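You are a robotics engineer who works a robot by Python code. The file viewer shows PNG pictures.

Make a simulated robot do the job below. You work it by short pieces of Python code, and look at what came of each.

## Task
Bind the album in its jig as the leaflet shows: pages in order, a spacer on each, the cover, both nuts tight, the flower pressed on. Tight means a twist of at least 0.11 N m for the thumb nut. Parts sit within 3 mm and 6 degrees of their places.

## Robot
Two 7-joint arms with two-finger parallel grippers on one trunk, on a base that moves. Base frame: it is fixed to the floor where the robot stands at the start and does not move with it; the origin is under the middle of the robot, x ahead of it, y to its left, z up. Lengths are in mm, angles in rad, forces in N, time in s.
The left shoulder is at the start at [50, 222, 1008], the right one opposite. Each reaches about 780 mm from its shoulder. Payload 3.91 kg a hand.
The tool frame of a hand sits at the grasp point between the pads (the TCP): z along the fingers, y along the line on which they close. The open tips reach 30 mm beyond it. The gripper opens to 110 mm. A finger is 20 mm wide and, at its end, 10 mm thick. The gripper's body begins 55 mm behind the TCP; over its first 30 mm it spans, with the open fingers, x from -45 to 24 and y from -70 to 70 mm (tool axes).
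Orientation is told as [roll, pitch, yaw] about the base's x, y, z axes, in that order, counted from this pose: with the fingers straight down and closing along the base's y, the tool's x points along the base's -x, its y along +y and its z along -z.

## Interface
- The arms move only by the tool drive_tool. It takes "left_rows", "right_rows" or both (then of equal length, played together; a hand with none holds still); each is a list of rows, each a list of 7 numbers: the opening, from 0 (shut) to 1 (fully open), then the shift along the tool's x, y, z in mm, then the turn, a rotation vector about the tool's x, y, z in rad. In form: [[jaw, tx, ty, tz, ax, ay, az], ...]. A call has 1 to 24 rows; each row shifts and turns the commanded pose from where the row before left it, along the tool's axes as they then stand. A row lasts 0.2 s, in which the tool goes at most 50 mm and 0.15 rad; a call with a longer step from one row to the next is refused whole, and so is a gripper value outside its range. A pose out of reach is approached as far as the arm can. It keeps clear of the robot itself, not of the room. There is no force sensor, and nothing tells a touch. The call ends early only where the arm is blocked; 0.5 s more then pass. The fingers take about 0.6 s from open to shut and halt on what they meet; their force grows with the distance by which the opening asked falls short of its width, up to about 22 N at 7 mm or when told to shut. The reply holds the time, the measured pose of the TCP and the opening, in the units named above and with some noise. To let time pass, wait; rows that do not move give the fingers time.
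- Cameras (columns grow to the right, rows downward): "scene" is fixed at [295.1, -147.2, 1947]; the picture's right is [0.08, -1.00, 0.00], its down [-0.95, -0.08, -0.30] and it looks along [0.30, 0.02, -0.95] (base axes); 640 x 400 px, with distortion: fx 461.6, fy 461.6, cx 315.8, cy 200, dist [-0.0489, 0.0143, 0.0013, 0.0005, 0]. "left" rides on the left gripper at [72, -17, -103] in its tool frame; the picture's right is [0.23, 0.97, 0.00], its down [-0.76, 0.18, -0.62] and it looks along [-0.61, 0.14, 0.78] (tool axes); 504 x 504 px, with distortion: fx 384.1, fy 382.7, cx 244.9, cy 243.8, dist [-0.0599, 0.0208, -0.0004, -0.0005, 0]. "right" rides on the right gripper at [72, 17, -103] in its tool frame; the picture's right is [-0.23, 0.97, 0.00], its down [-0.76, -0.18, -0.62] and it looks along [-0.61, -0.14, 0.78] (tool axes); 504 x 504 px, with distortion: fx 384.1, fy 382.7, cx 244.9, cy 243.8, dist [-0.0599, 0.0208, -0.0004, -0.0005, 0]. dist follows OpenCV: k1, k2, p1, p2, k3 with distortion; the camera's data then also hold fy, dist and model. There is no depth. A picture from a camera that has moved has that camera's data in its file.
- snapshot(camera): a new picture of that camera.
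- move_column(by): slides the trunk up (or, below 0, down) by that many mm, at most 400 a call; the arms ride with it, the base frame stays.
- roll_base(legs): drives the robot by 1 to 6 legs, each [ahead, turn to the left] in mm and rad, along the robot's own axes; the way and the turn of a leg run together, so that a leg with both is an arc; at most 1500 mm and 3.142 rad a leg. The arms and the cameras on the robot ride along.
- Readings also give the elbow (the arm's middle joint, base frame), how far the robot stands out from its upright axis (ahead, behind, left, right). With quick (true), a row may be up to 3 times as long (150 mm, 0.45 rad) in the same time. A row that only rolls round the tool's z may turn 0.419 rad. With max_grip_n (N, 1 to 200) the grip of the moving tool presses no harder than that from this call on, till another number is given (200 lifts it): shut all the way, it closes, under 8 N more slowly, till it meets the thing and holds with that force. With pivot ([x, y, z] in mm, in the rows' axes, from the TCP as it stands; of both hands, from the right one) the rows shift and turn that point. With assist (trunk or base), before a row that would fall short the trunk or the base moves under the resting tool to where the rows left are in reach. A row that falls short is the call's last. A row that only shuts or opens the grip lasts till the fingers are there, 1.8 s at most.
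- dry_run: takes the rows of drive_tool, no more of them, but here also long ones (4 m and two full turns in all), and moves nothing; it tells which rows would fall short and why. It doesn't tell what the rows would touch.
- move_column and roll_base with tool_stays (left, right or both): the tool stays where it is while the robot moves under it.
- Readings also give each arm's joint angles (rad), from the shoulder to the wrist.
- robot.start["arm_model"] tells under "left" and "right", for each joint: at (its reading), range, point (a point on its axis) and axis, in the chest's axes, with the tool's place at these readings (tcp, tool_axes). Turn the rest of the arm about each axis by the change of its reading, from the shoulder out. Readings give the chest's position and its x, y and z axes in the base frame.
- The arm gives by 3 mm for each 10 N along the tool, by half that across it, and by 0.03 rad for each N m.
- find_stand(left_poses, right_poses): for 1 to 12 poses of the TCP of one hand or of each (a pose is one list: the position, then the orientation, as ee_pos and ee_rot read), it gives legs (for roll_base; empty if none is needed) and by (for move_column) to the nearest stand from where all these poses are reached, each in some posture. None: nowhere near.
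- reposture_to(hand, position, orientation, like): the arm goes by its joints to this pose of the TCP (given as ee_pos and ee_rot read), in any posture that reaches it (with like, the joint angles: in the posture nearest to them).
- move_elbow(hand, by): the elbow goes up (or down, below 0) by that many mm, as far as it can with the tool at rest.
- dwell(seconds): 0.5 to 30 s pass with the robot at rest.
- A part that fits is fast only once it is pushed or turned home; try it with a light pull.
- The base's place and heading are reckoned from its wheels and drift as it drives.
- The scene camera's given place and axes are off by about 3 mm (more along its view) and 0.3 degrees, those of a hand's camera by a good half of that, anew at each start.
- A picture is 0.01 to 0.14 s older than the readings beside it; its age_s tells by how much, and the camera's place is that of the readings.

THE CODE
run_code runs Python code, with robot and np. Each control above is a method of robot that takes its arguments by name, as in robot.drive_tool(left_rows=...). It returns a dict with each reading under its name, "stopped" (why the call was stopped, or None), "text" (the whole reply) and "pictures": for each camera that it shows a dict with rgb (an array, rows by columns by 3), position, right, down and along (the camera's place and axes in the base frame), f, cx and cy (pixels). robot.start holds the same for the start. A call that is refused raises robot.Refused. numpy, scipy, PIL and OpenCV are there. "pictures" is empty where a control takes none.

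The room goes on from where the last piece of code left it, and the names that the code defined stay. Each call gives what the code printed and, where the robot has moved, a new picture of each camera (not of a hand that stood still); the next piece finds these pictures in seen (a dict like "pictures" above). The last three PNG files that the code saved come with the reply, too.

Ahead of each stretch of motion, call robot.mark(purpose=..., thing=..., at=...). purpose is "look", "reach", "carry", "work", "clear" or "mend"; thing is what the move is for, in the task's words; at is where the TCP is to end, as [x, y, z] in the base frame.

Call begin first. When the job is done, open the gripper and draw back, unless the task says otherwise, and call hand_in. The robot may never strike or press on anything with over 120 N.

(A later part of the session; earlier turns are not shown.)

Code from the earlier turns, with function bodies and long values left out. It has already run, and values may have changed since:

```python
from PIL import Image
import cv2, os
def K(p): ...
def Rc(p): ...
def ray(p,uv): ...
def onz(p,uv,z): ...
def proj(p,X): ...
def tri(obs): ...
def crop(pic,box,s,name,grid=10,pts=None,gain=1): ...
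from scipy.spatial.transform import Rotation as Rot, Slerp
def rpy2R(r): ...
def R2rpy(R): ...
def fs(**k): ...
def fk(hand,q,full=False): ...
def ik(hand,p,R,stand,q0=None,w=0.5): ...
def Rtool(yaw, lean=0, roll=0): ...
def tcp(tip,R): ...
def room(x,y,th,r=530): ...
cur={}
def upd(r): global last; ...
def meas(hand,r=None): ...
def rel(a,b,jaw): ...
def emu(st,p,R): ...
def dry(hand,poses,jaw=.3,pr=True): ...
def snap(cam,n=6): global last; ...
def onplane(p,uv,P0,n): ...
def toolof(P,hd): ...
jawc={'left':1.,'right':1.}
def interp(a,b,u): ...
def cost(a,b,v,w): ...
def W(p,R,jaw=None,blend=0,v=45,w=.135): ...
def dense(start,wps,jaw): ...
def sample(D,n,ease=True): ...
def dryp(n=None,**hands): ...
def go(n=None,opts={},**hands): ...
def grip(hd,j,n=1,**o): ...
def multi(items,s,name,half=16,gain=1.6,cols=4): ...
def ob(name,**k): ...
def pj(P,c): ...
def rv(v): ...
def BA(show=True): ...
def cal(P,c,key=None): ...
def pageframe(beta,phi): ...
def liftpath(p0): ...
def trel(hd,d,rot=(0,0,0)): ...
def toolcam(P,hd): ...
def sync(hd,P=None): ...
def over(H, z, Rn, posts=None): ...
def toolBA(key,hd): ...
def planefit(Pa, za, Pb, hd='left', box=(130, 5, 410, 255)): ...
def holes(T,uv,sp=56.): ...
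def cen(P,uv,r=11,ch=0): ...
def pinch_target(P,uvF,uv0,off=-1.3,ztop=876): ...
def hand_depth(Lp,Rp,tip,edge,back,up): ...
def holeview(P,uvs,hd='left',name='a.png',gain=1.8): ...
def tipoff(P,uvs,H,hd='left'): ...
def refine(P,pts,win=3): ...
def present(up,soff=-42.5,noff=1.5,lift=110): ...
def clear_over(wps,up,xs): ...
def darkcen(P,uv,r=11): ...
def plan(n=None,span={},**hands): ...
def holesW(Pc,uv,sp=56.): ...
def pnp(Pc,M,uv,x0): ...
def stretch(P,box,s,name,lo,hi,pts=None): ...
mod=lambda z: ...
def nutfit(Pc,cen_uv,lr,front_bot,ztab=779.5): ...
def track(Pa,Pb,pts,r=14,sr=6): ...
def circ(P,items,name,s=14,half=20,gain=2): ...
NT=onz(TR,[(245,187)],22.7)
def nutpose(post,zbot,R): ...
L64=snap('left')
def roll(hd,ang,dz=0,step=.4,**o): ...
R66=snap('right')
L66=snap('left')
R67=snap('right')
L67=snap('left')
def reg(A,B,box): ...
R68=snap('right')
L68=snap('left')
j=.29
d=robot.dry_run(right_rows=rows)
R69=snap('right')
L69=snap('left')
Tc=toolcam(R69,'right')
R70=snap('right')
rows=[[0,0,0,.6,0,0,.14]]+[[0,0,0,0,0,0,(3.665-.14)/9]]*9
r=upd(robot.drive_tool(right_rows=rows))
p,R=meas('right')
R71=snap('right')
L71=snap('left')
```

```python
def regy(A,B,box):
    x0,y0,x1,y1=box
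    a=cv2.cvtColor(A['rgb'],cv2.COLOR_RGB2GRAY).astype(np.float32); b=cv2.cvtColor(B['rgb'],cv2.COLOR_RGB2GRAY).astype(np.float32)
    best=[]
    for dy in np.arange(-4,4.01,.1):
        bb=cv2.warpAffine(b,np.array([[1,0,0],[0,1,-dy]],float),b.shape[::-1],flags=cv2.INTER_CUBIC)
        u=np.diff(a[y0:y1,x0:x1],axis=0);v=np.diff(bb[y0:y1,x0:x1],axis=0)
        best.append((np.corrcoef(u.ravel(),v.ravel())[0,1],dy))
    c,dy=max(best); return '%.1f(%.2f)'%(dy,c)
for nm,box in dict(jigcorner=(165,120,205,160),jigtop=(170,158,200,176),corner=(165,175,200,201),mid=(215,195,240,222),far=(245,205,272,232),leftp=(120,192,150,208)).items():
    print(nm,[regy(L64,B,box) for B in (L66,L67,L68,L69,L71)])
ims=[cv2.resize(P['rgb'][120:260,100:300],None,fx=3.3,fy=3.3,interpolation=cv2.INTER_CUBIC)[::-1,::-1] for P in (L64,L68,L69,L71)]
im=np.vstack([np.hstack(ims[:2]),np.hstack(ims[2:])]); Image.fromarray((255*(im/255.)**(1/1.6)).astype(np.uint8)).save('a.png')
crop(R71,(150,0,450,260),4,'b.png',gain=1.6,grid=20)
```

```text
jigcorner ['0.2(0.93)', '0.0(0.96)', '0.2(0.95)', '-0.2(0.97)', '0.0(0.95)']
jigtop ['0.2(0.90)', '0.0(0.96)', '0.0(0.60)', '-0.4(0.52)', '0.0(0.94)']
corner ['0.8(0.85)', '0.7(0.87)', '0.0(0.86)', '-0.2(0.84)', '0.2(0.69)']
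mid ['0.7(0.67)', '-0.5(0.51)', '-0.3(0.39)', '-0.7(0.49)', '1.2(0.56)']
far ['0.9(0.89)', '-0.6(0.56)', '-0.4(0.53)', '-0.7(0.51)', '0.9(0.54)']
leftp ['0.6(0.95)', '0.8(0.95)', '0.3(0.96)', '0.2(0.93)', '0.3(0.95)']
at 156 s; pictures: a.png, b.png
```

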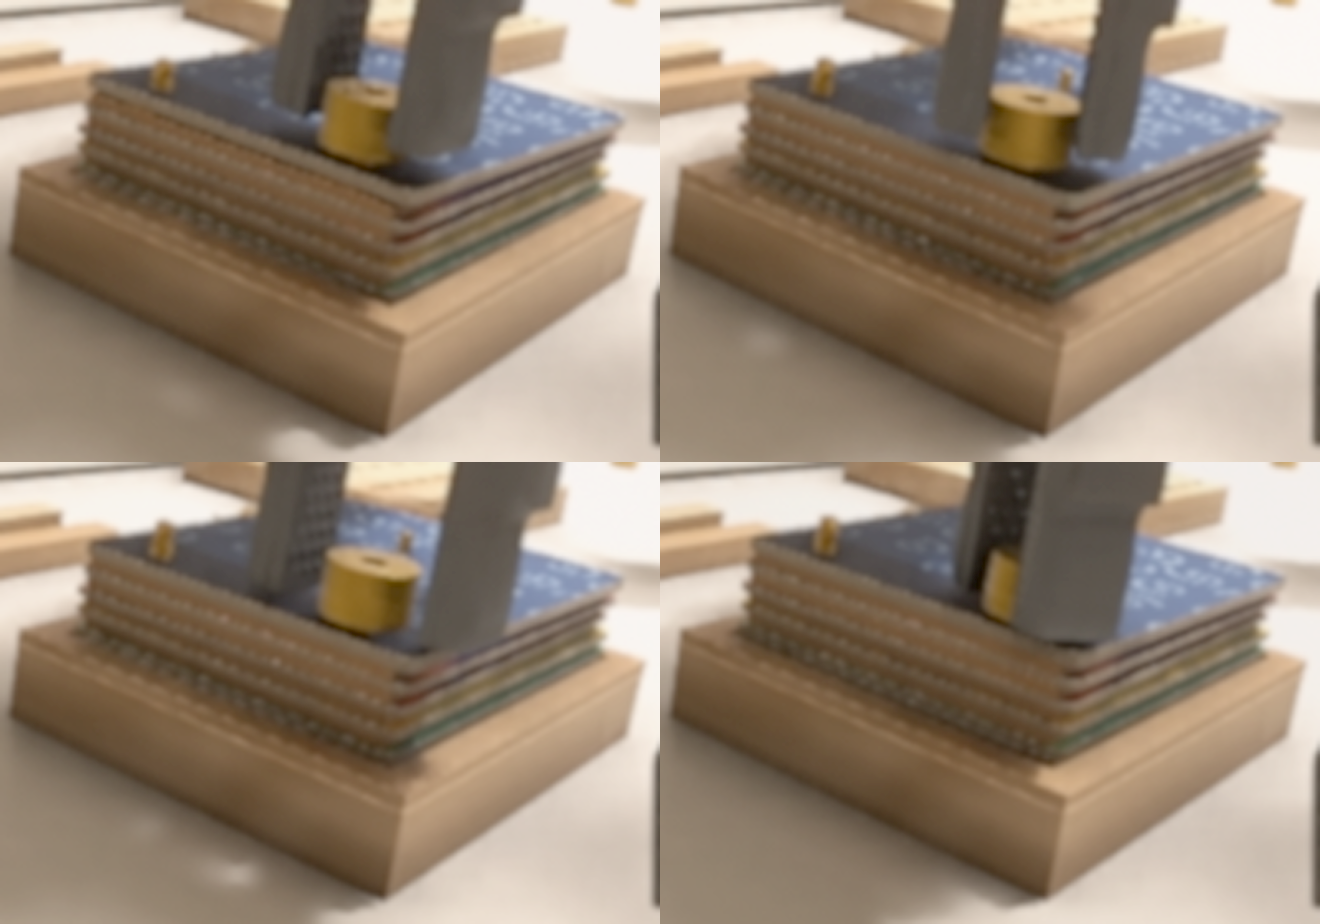

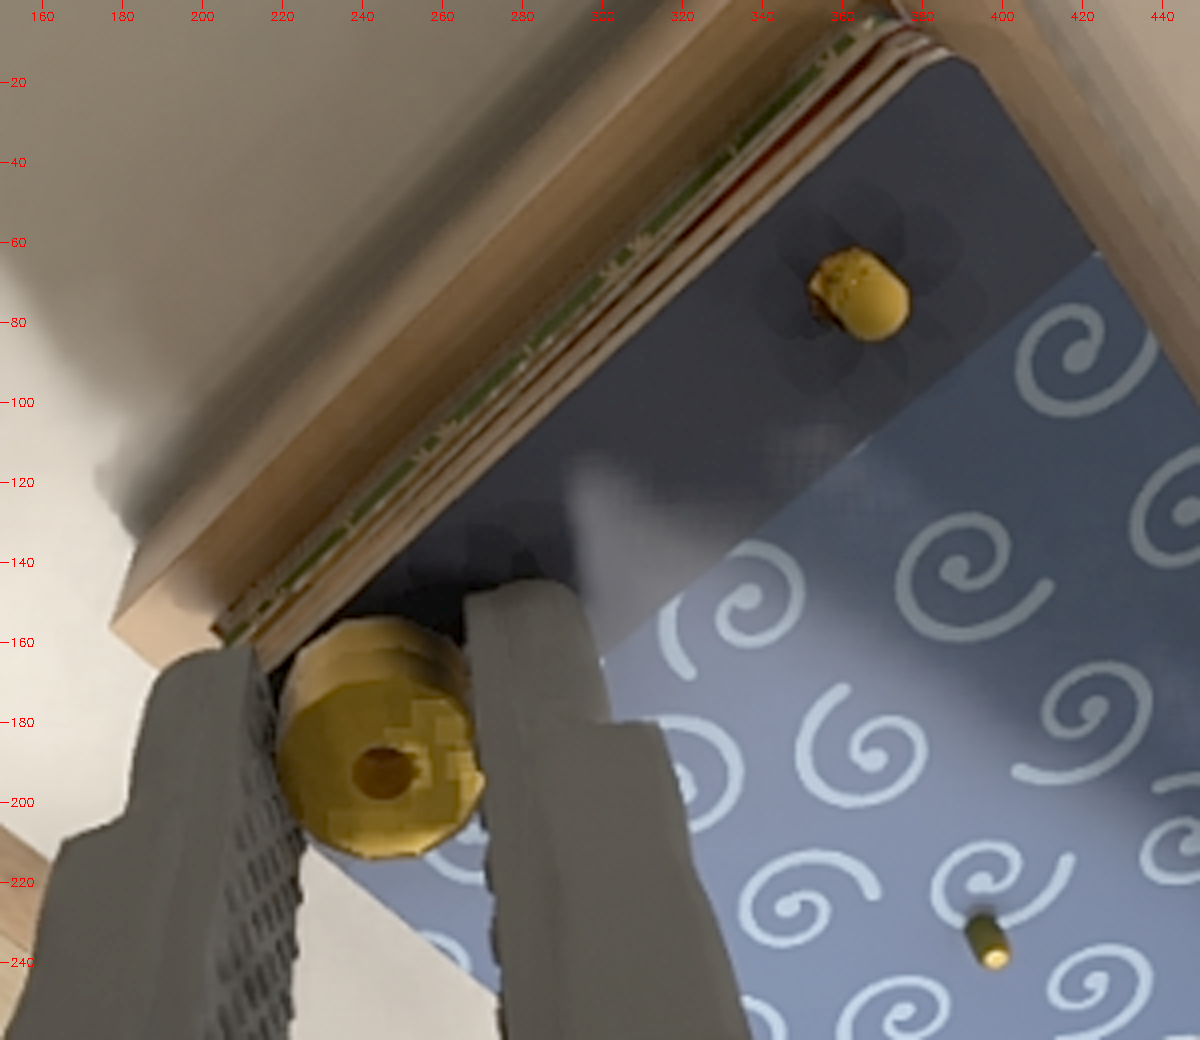

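```python
def screw(ang,dz):
    n=int(np.ceil((ang-.14)/.418)); rows=[[0,0,0,dz,0,0,.14]]+[[0,0,0,0,0,0,(ang-.14)/n]]*n
    r=upd(robot.drive_tool(right_rows=rows)); cur['right']=trel('right',[0,0,dz],[0,0,ang]); jawc['right']=0
    p,R=meas('right');print(r['stopped'],r['time'],p,(p-cur['right'][0]).round(1),Rot.from_matrix(R@cur['right'][1].T).as_rotvec().round(3),r['right_opening'],r['right_joint angles'])
    if r['stopped'] or 'short' in r['text']: print(r['text'])
screw(1.833,1.6)
R72=snap('right');L72=snap('left')
multi([(R70,(245,188)),(R71,(245,188)),(R72,(245,188))],6,'a.png',half=37,cols=3,gain=1.3)
multi([(L69,(188,220)),(L72,(188,220))],10,'b.png',half=32,cols=2,gain=2)
BX=dict(jigcorner=(165,120,205,160),jigtop=(170,158,200,176),corner=(165,175,200,201),mid=(215,195,240,222),far=(245,205,272,232),leftp=(120,192,150,208))
for nm,box in BX.items(): print(nm,[regy(L64,B,box) for B in (L69,L71,L72)])
```

```text
None 157.6 [523.3 324.9 858.7] [-0.9  1.3  0.6] [ 0.001 -0.002 -0.001] 18.0 [1.719, -0.271, -1.634, 0.995, -1.398, 1.562, 2.642]
jigcorner ['-0.2(0.97)', '0.0(0.95)', '0.1(0.93)']
jigtop ['-0.4(0.52)', '0.0(0.94)', '0.0(0.78)']
corner ['-0.2(0.84)', '0.2(0.69)', '-0.3(0.86)']
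mid ['-0.7(0.49)', '1.2(0.56)', '-0.3(0.47)']
far ['-0.7(0.51)', '0.9(0.54)', '-0.3(0.53)']
leftp ['0.2(0.93)', '0.3(0.95)', '0.2(0.94)']
at 158 s; pictures: scene, right, a.png, b.png
```

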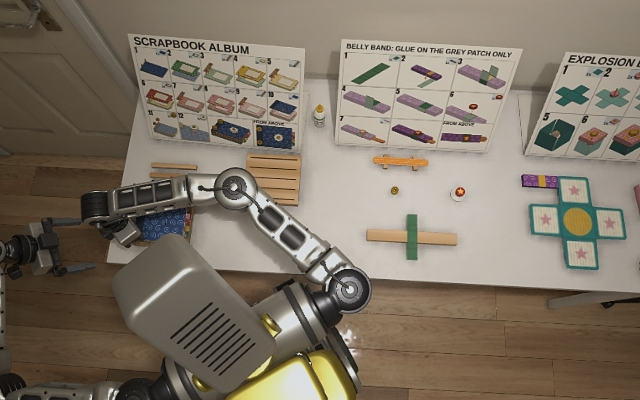

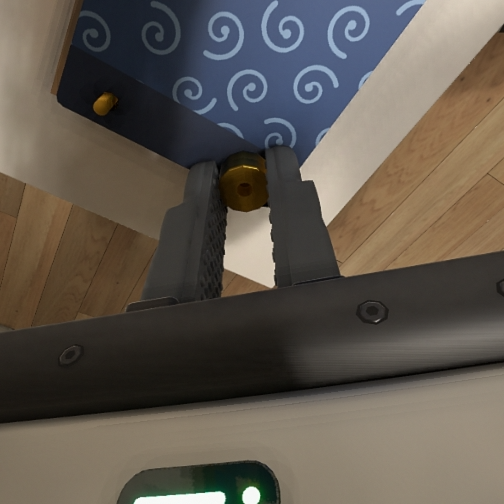

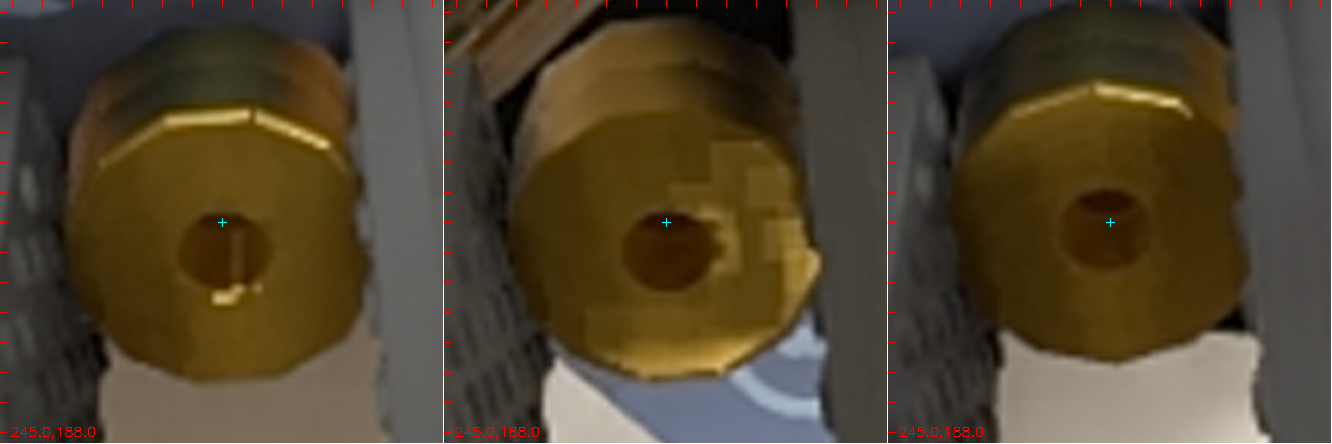

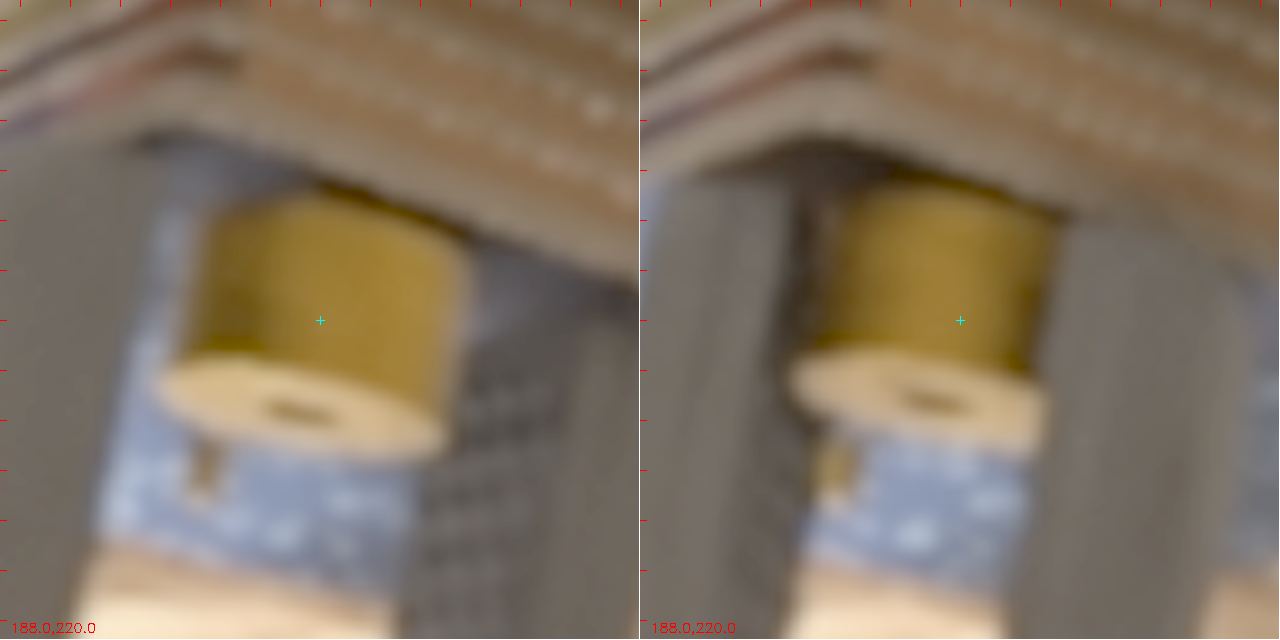

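```python
r=roll('right',.262)
R73=snap('right');L73=snap('left')
multi([(R72,(245,185)),(R73,(245,185))],9,'a.png',half=37,cols=2,gain=1.6)
multi([(L72,(188,220)),(L73,(188,220))],10,'b.png',half=32,cols=2,gain=2)
for nm,box in BX.items(): print(nm,[regy(L64,B,box) for B in (L69,L72,L73)])
```

```text
None t 158.2 [523.5 324.9 859. ] err [-0.7  1.3  0.9] [ 0.001 -0.002 -0.004] open 18.0 q7 2.908
jigcorner ['-0.2(0.97)', '0.1(0.93)', '0.3(0.91)']
jigtop ['-0.4(0.52)', '0.0(0.78)', '0.2(0.40)']
corner ['-0.2(0.84)', '-0.3(0.86)', '0.3(0.81)']
mid ['-0.7(0.49)', '-0.3(0.47)', '0.7(0.42)']
far ['-0.7(0.51)', '-0.3(0.53)', '0.4(0.53)']
leftp ['0.2(0.93)', '0.2(0.94)', '0.6(0.96)']
at 158 s; pictures: scene, right, a.png, b.png
```

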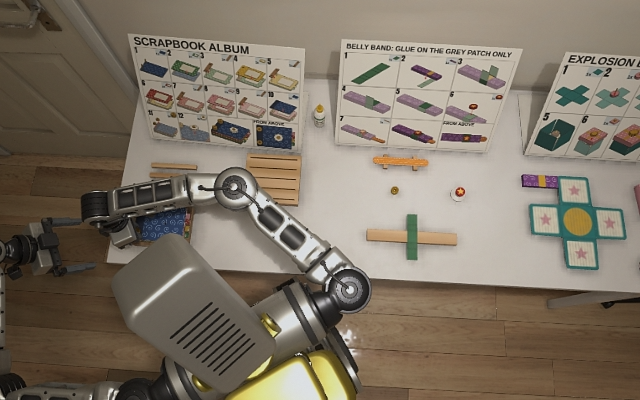

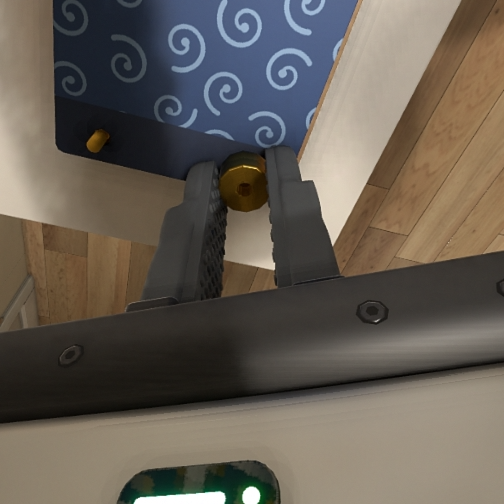

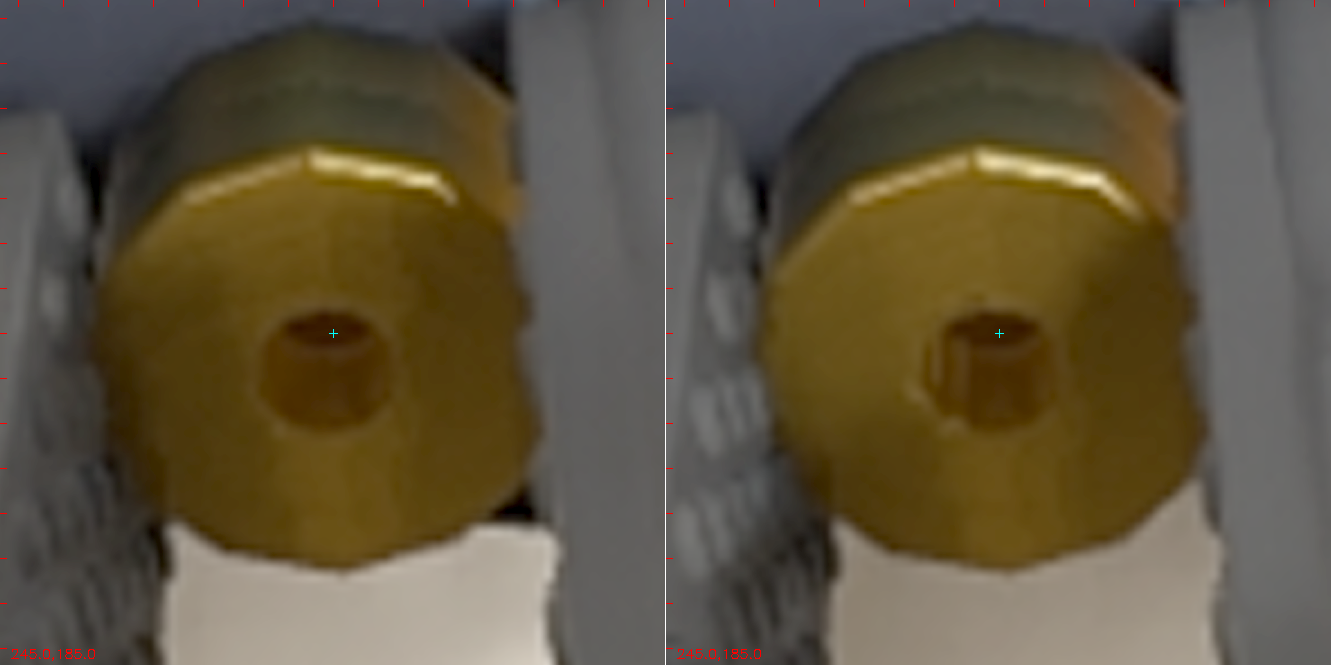

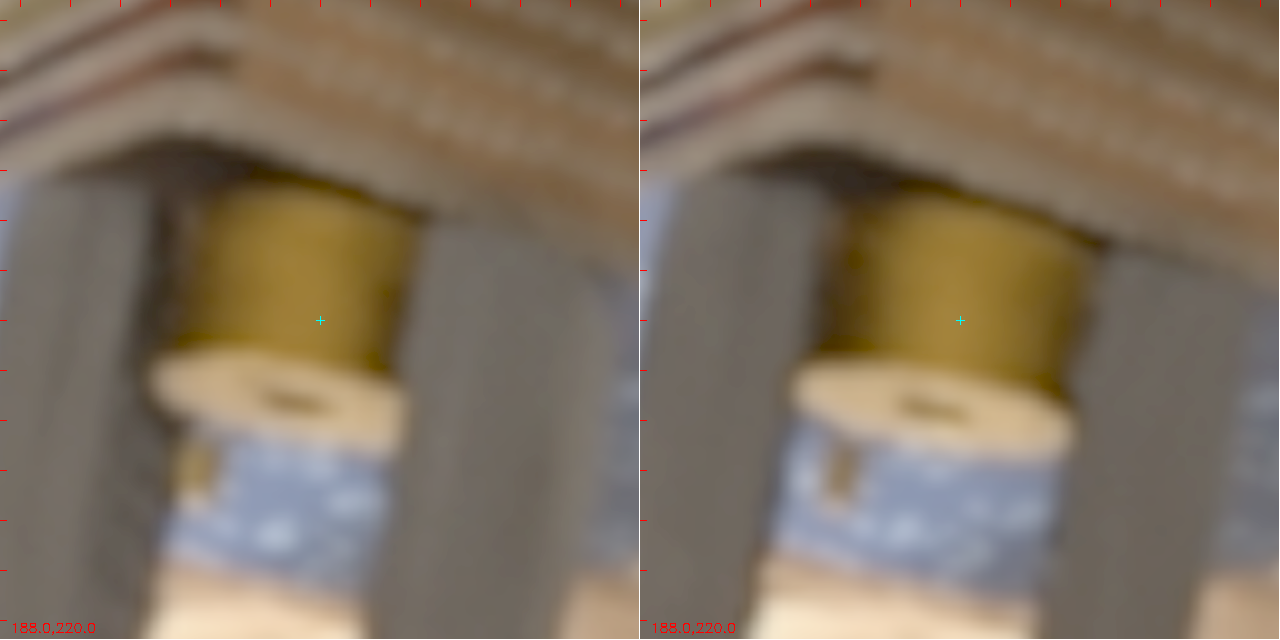

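```python
def windback(ang,dz=0,j=.29):
    n=int(np.ceil((ang-.14)/.418))
    rows=[[j,0,0,0,0,0,0],[j,0,0,dz,0,0,-.14]]+[[j,0,0,0,0,0,-(ang-.14)/n]]*n
    r=upd(robot.drive_tool(right_rows=rows)); cur['right']=trel('right',[0,0,dz],[0,0,-ang]); jawc['right']=j
    p,R=meas('right');print(r['stopped'],r['time'],p,(p-cur['right'][0]).round(1),r['right_opening'],r['right_joint angles'])
    if r['stopped'] or 'short' in r['text']: print(r['text']); raise RuntimeError
robot.mark(purpose='work',thing='first nut',at=[524,324,857.5])
windback(5.76,0)
R74=snap('right');L74=snap('left')
print(onz(toolcam(R74,'right'),(243.8,192.9),20).round(1))
multi([(R69,(245,188)),(R74,(245,188))],6,'a.png',half=55,cols=2,gain=1.3)
multi([(L69,(188,220)),(L74,(188,220))],10,'b.png',half=32,cols=2,gain=2)
for nm,box in BX.items(): print(nm,[regy(L64,B,box) for B in (L69,L74)])
```

```text
None 162.1 [523.7 321.2 858. ] [-0.5 -2.4 -0.1] 31.8 [1.651, -0.26, -1.532, 1.009, -1.515, 1.628, -2.85]
[-0.8 -0.6 20. ]
jigcorner ['-0.2(0.97)', '-0.1(0.97)']
jigtop ['-0.4(0.52)', '-0.4(0.53)']
corner ['-0.2(0.84)', '-0.4(0.82)']
mid ['-0.7(0.49)', '-0.8(0.53)']
far ['-0.7(0.51)', '-0.4(0.59)']
leftp ['0.2(0.93)', '0.2(0.93)']
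at 162 s; pictures: scene, right, a.png, b.png
```

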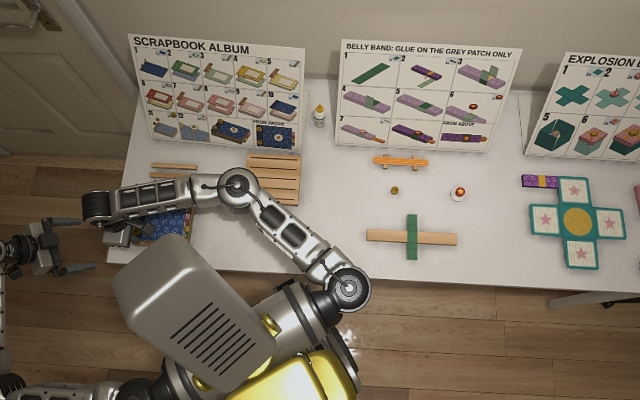

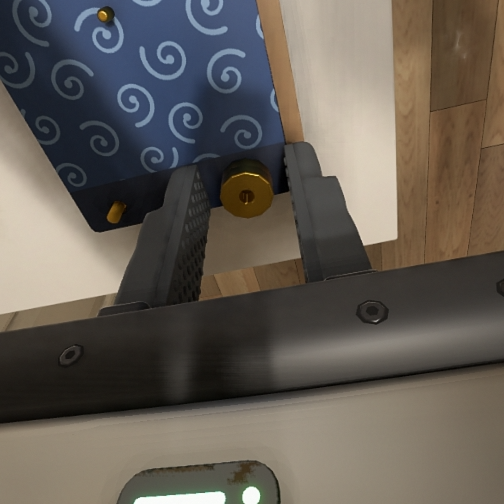

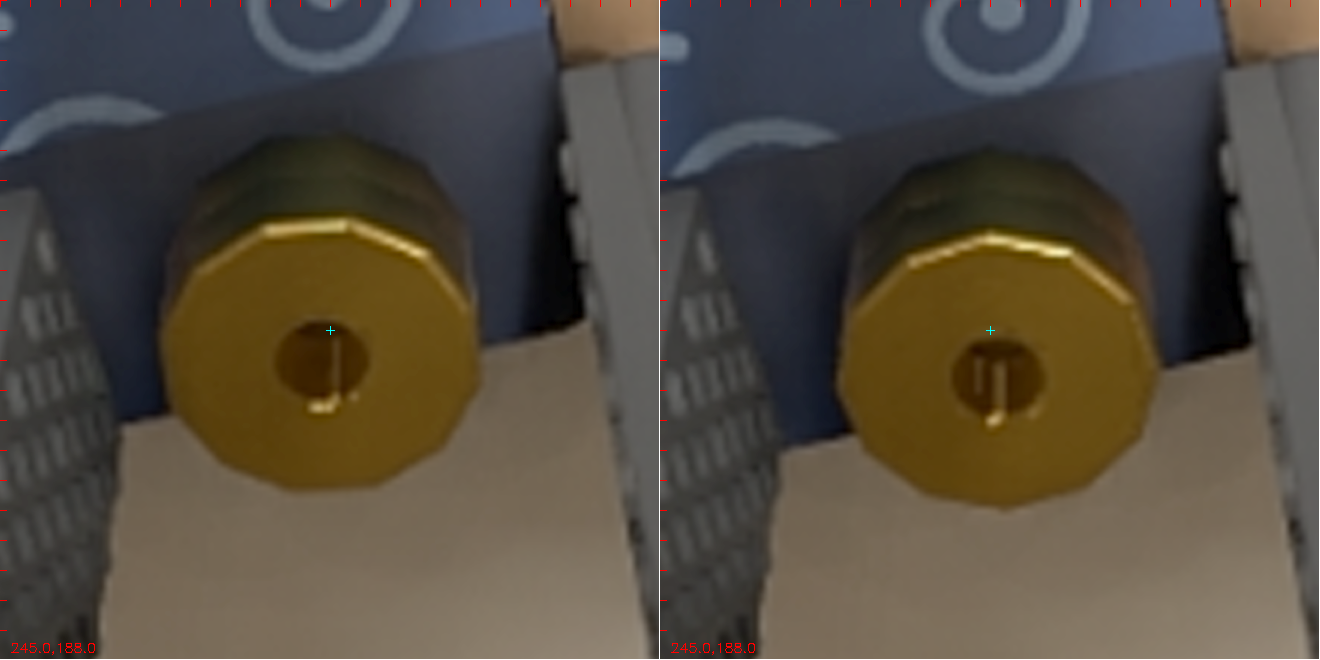

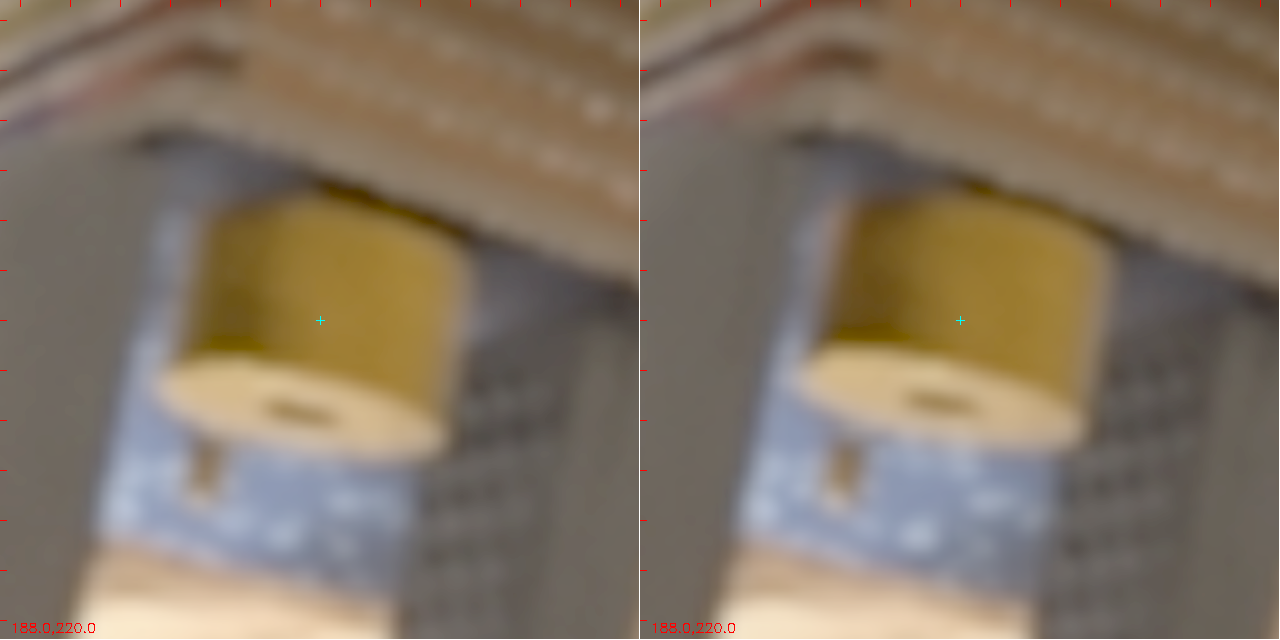

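```python
print(onz(toolcam(R74,'right'),(246.4,195.9),19.7).round(1))
r=upd(robot.drive_tool(right_rows=[[.29,-1.5,0,0,0,0,0],[0,0,0,0,0,0,0]])); jawc['right']=0
print(r['right_opening'],meas('right')[0])
R75=snap('right',3)
ang=3.403;n=8
rows=[[0,1.3,0,.8,0,0,.14]]+[[0,0,0,0,0,0,(ang-.14)/n]]*n
r=upd(robot.drive_tool(right_rows=rows)); cur['right']=trel('right',[-.2,0,.8],[0,0,ang])
p,R=meas('right');print(r['stopped'],p,(p-cur['right'][0]).round(1),Rot.from_matrix(R@cur['right'][1].T).as_rotvec().round(3),r['right_opening'],r['right_joint angles'])
R76=snap('right');L76=snap('left')
multi([(R75,(245,188)),(R76,(245,188))],9,'a.png',half=37,cols=2,gain=1.6)
multi([(L74,(188,220)),(L76,(188,220))],10,'b.png',half=32,cols=2,gain=2)
for nm,box in BX.items(): print(nm,[regy(L64,B,box) for B in (L74,L76)])
```

```text
[-2.1  0.1 19.7]
18.8 [524.3 323.5 857.7]
None [524.  324.6 858.7] [-0.2  0.8  1.4] [0.004 0.001 0.   ] 18.8 [1.691, -0.26, -1.597, 1.007, -1.443, 1.581, 0.553]
jigcorner ['-0.1(0.97)', '0.2(0.98)']
jigtop ['-0.4(0.53)', '0.1(0.96)']
corner ['-0.4(0.82)', '0.0(0.86)']
mid ['-0.8(0.53)', '-0.4(0.50)']
far ['-0.4(0.59)', '-0.2(0.56)']
leftp ['0.2(0.93)', '0.3(0.97)']
at 165 s; pictures: scene, right, a.png, b.png
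```

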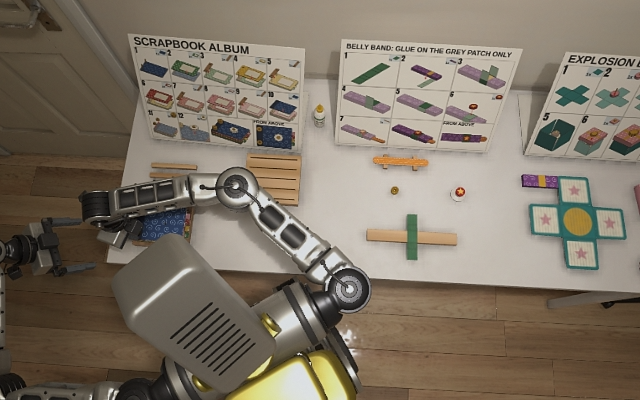

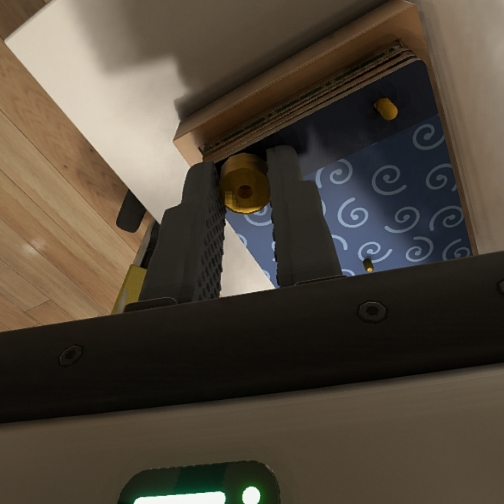

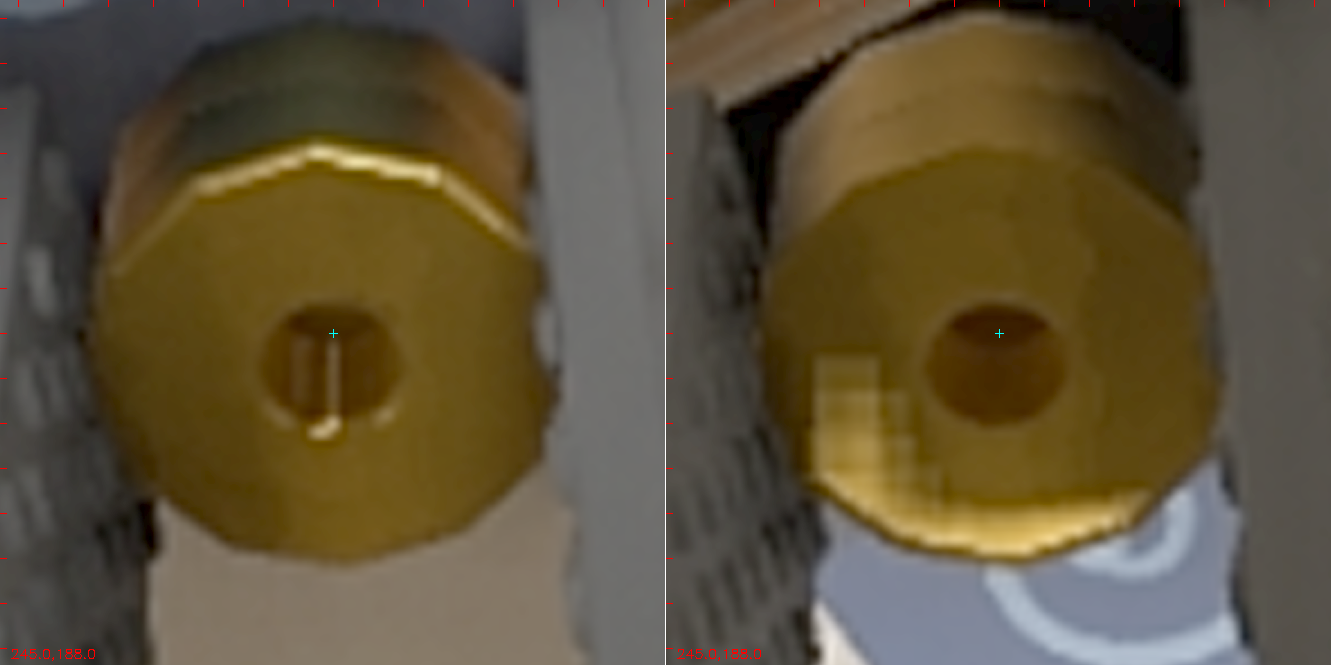

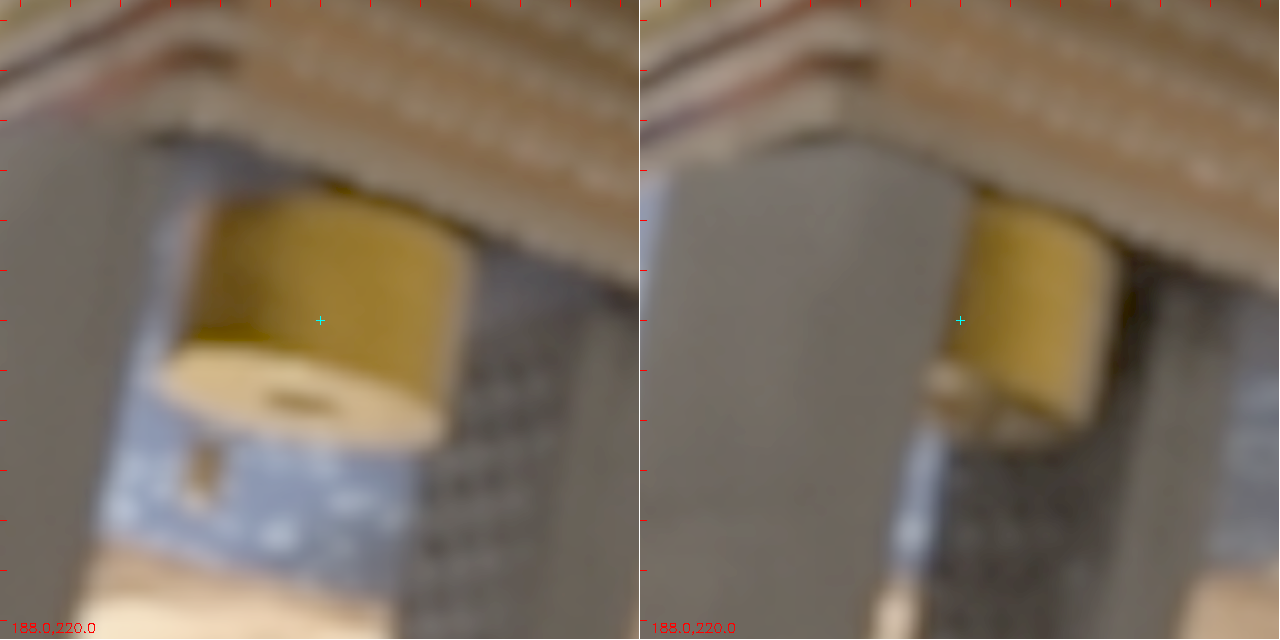

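```python
screw(2.356,.3)
R77=snap('right');L77=snap('left')
multi([(R76,(245,188)),(R77,(245,188))],9,'a.png',half=37,cols=2,gain=1.6)
multi([(L74,(188,220)),(L77,(188,220))],10,'b.png',half=32,cols=2,gain=2)
for nm,box in BX.items(): print(nm,[regy(L64,B,box) for B in (L74,L77)])
```

```text
None 167.0 [524.  325.1 858.4] [-0.2  1.3  1.4] [ 0.    -0.001 -0.004] 18.7 [1.709, -0.267, -1.632, 0.998, -1.408, 1.56, 2.906]
jigcorner ['-0.1(0.97)', '0.0(0.91)']
jigtop ['-0.4(0.53)', '-0.2(0.36)']
corner ['-0.4(0.82)', '0.1(0.85)']
mid ['-0.8(0.53)', '-0.1(0.45)']
far ['-0.4(0.59)', '-0.3(0.54)']
leftp ['0.2(0.93)', '0.5(0.95)']
at 167 s; pictures: scene, right, a.png, b.png
```

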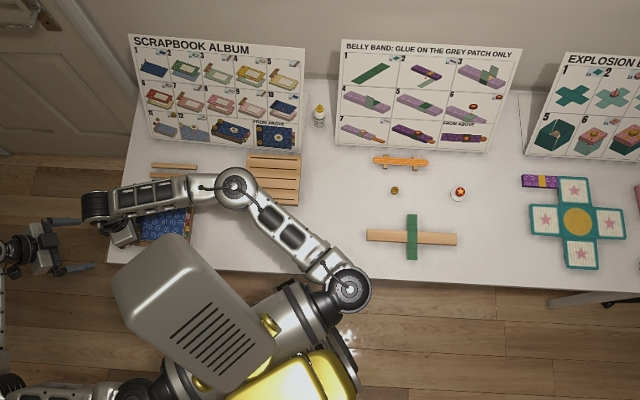

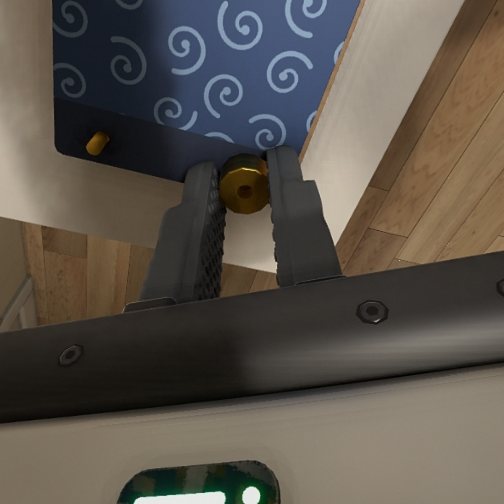

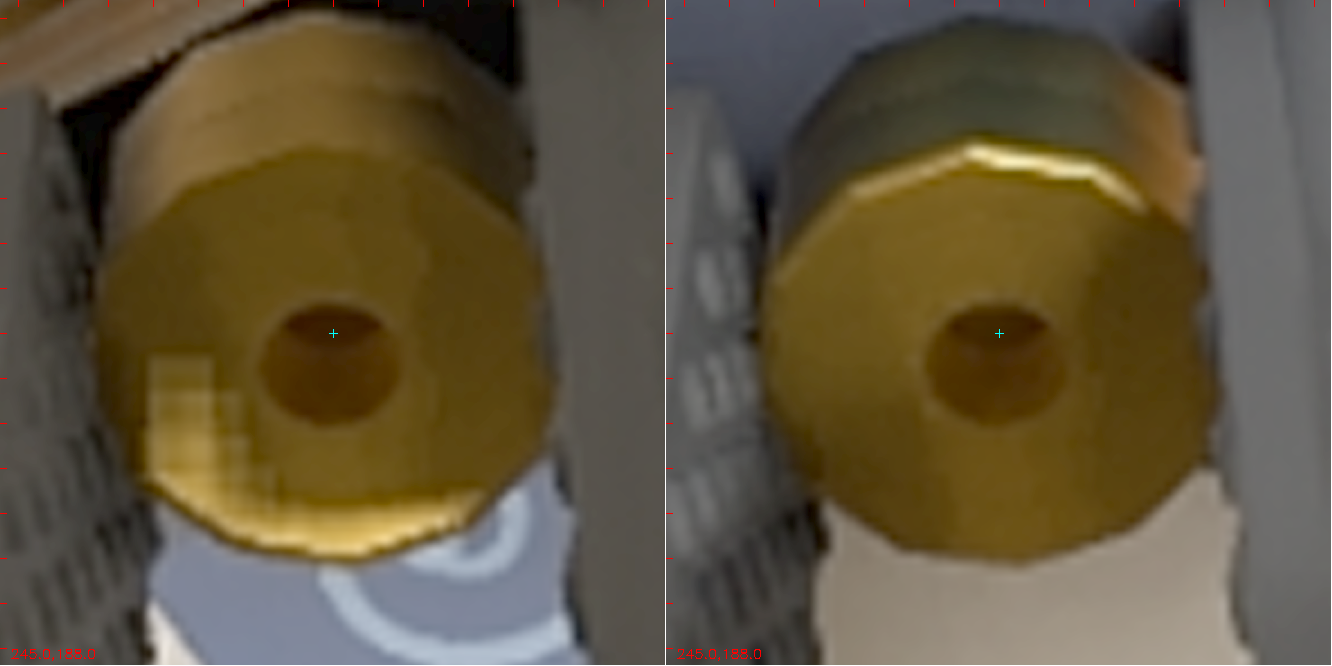

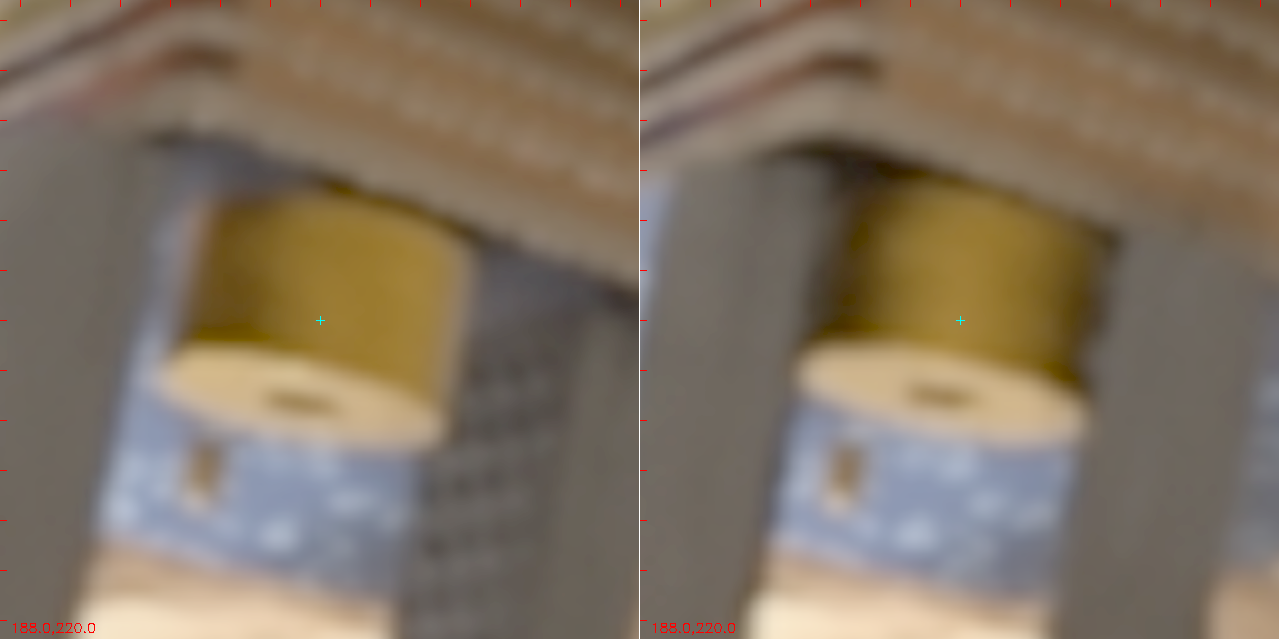

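```python
def vert(P,c,rr=(19,26)):
    # outline of the nut's top/bottom edge for comparing phase
    return None
r=roll('right',.08)
R78=snap('right');L78=snap('left')
multi([(R75,(245,188)),(R77,(245,188)),(R78,(245,188))],6,'a.png',half=37,cols=3,gain=1.6)
ims=[cv2.resize(P['rgb'][160:180,220:270],None,fx=20,fy=20,interpolation=cv2.INTER_CUBIC) for P in (R75,R77,R78)]
Image.fromarray(np.vstack(ims)).save('b.png')
```

```text
None t 167.4 [524.1 325.1 858.4] err [-0.1  1.3  1.4] [0.003 0.    0.003] open 18.7 q7 2.979
at 167 s; pictures: scene, right, a.png, b.png
```

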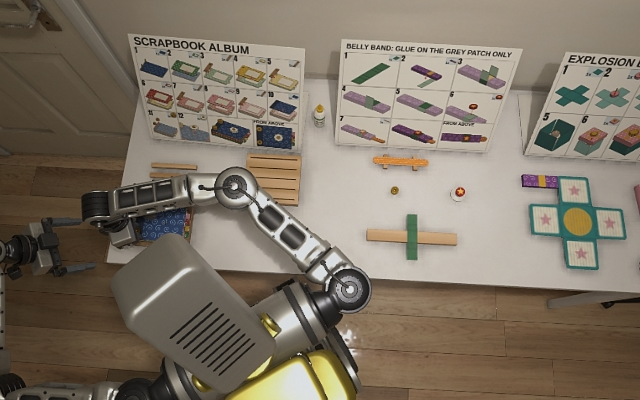

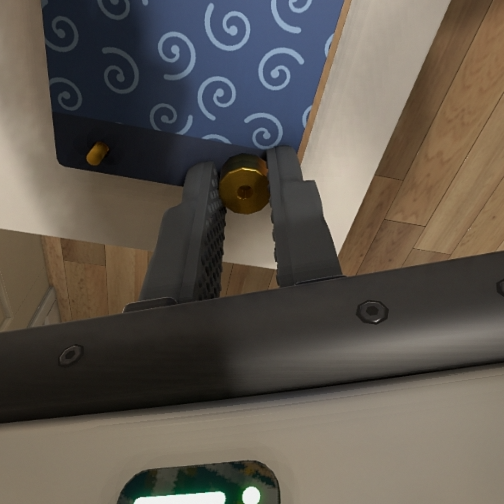

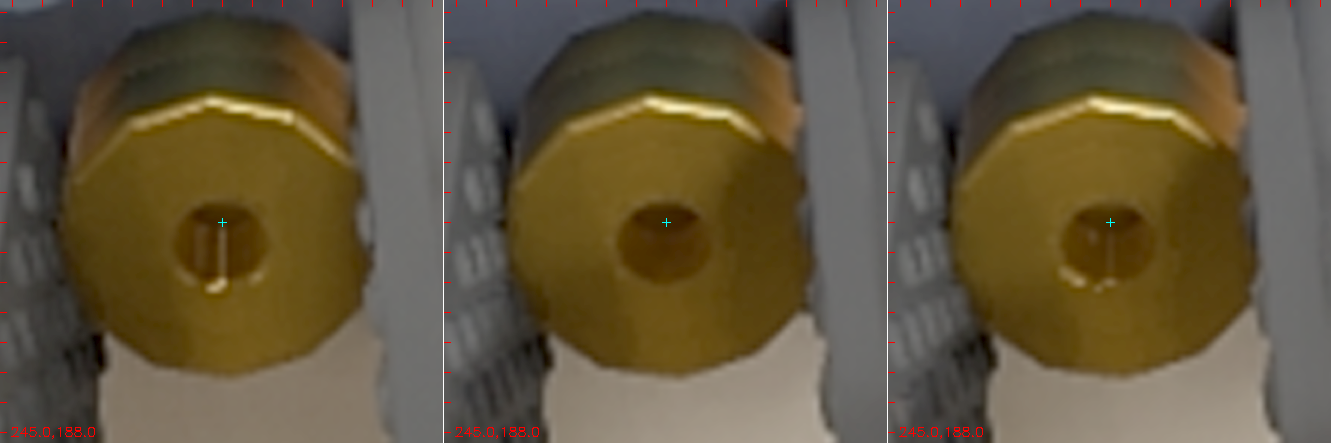

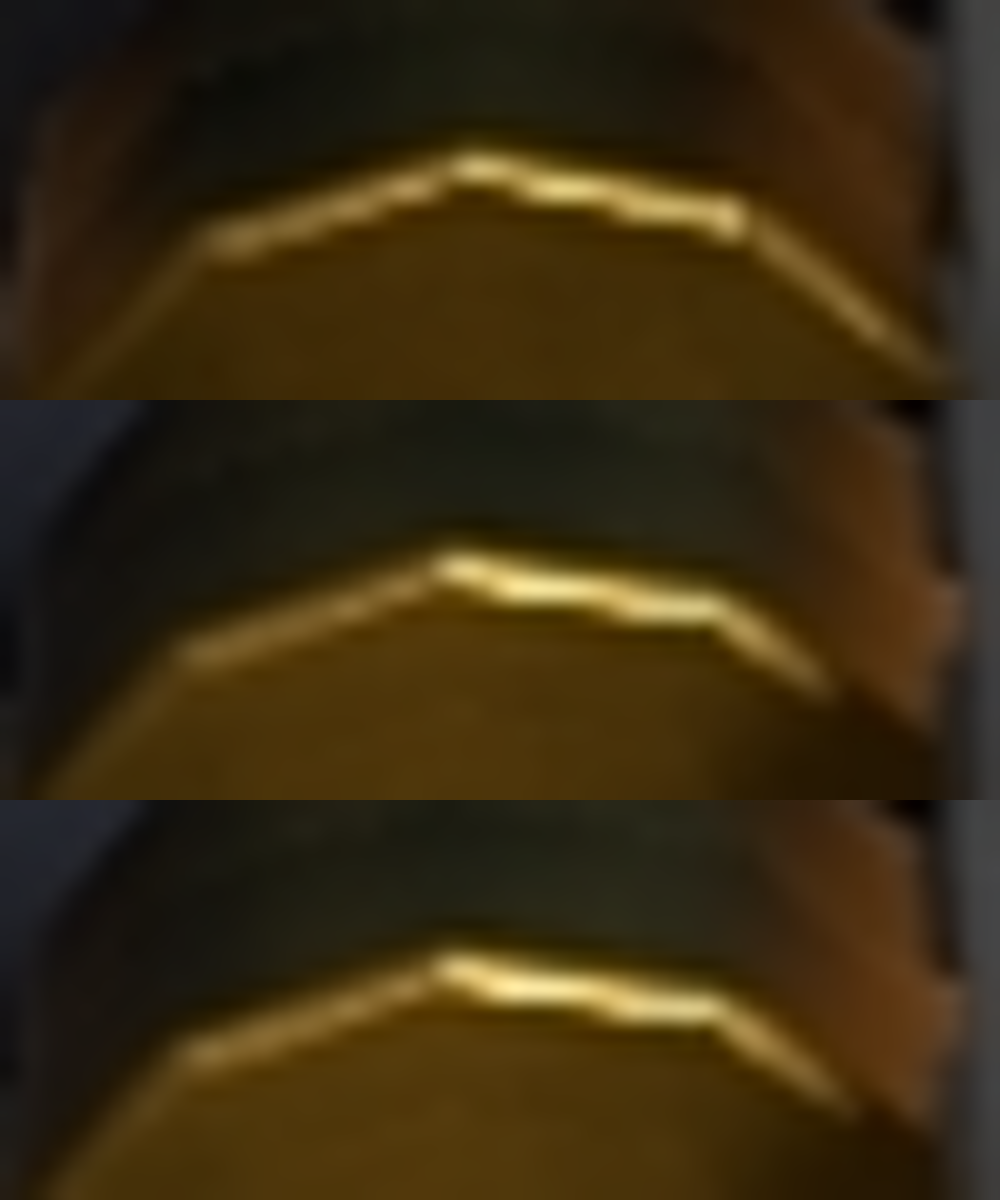

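```python
def restroke(back,fwd,dz=.3,j=.29,sx=1.3):
    n=int(np.ceil((back-.14)/.418))
    rows=[[j,0,0,0,0,0,0]]+[[j,0,0,0,0,0,-(back-.14)/n]]*n+[[j,-sx,0,0,0,0,-.14],[0,0,0,0,0,0,0]]
    r=upd(robot.drive_tool(right_rows=rows)); jawc['right']=0
    cur['right']=trel('right',[0,0,0],[0,0,-(back-.14)]); cur['right']=trel('right',[-sx,0,0],[0,0,-.14])
    print(r['stopped'],r['time'],meas('right')[0],cur['right'][0].round(1),r['right_opening'],r['right_joint angles'][6])
    if r['stopped'] or 'short' in r['text']: print(r['text']); raise RuntimeError
    P=snap('right',4)
    n=int(np.ceil((fwd-.14)/.418))
    rows=[[0,sx,0,dz,0,0,.14]]+[[0,0,0,0,0,0,(fwd-.14)/n]]*n
    r=upd(robot.drive_tool(right_rows=rows)); cur['right']=trel('right',[sx,0,dz],[0,0,fwd])
    p,R=meas('right');print(r['stopped'],p,(p-cur['right'][0]).round(1),Rot.from_matrix(R@cur['right'][1].T).as_rotvec().round(3),r['right_opening'],r['right_joint angles'][6])
    if r['stopped'] or 'short' in r['text']: print(r['text'])
    return P
robot.mark(purpose='work',thing='first nut',at=[524,324,857])
R79=restroke(5.84,2.356,dz=.2)
R80=snap('right');L80=snap('left')
multi([(R79,(245,188)),(R80,(245,188))],9,'a.png',half=37,cols=2,gain=1.6)
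multi([(L77,(188,220)),(L80,(188,220))],10,'b.png',half=32,cols=2,gain=2)
for nm,box in BX.items(): print(nm,[regy(L64,B,box) for B in (L77,L80)])
```

```text
None 171.8 [525.6 324.6 856.9] [524.4 325.1 857. ] 18.3 -2.855
None [524.  323.6 858.3] [-0.4 -0.2  1.5] [0.006 0.    0.002] 18.3 -0.494
jigcorner ['0.0(0.91)', '0.2(0.92)']
jigtop ['-0.2(0.36)', '0.0(0.69)']
corner ['0.1(0.85)', '1.1(0.83)']
mid ['-0.1(0.45)', '1.3(0.45)']
far ['-0.3(0.54)', '0.8(0.56)']
leftp ['0.5(0.95)', '1.0(0.94)']
at 174 s; pictures: scene, right, a.png, b.png
```

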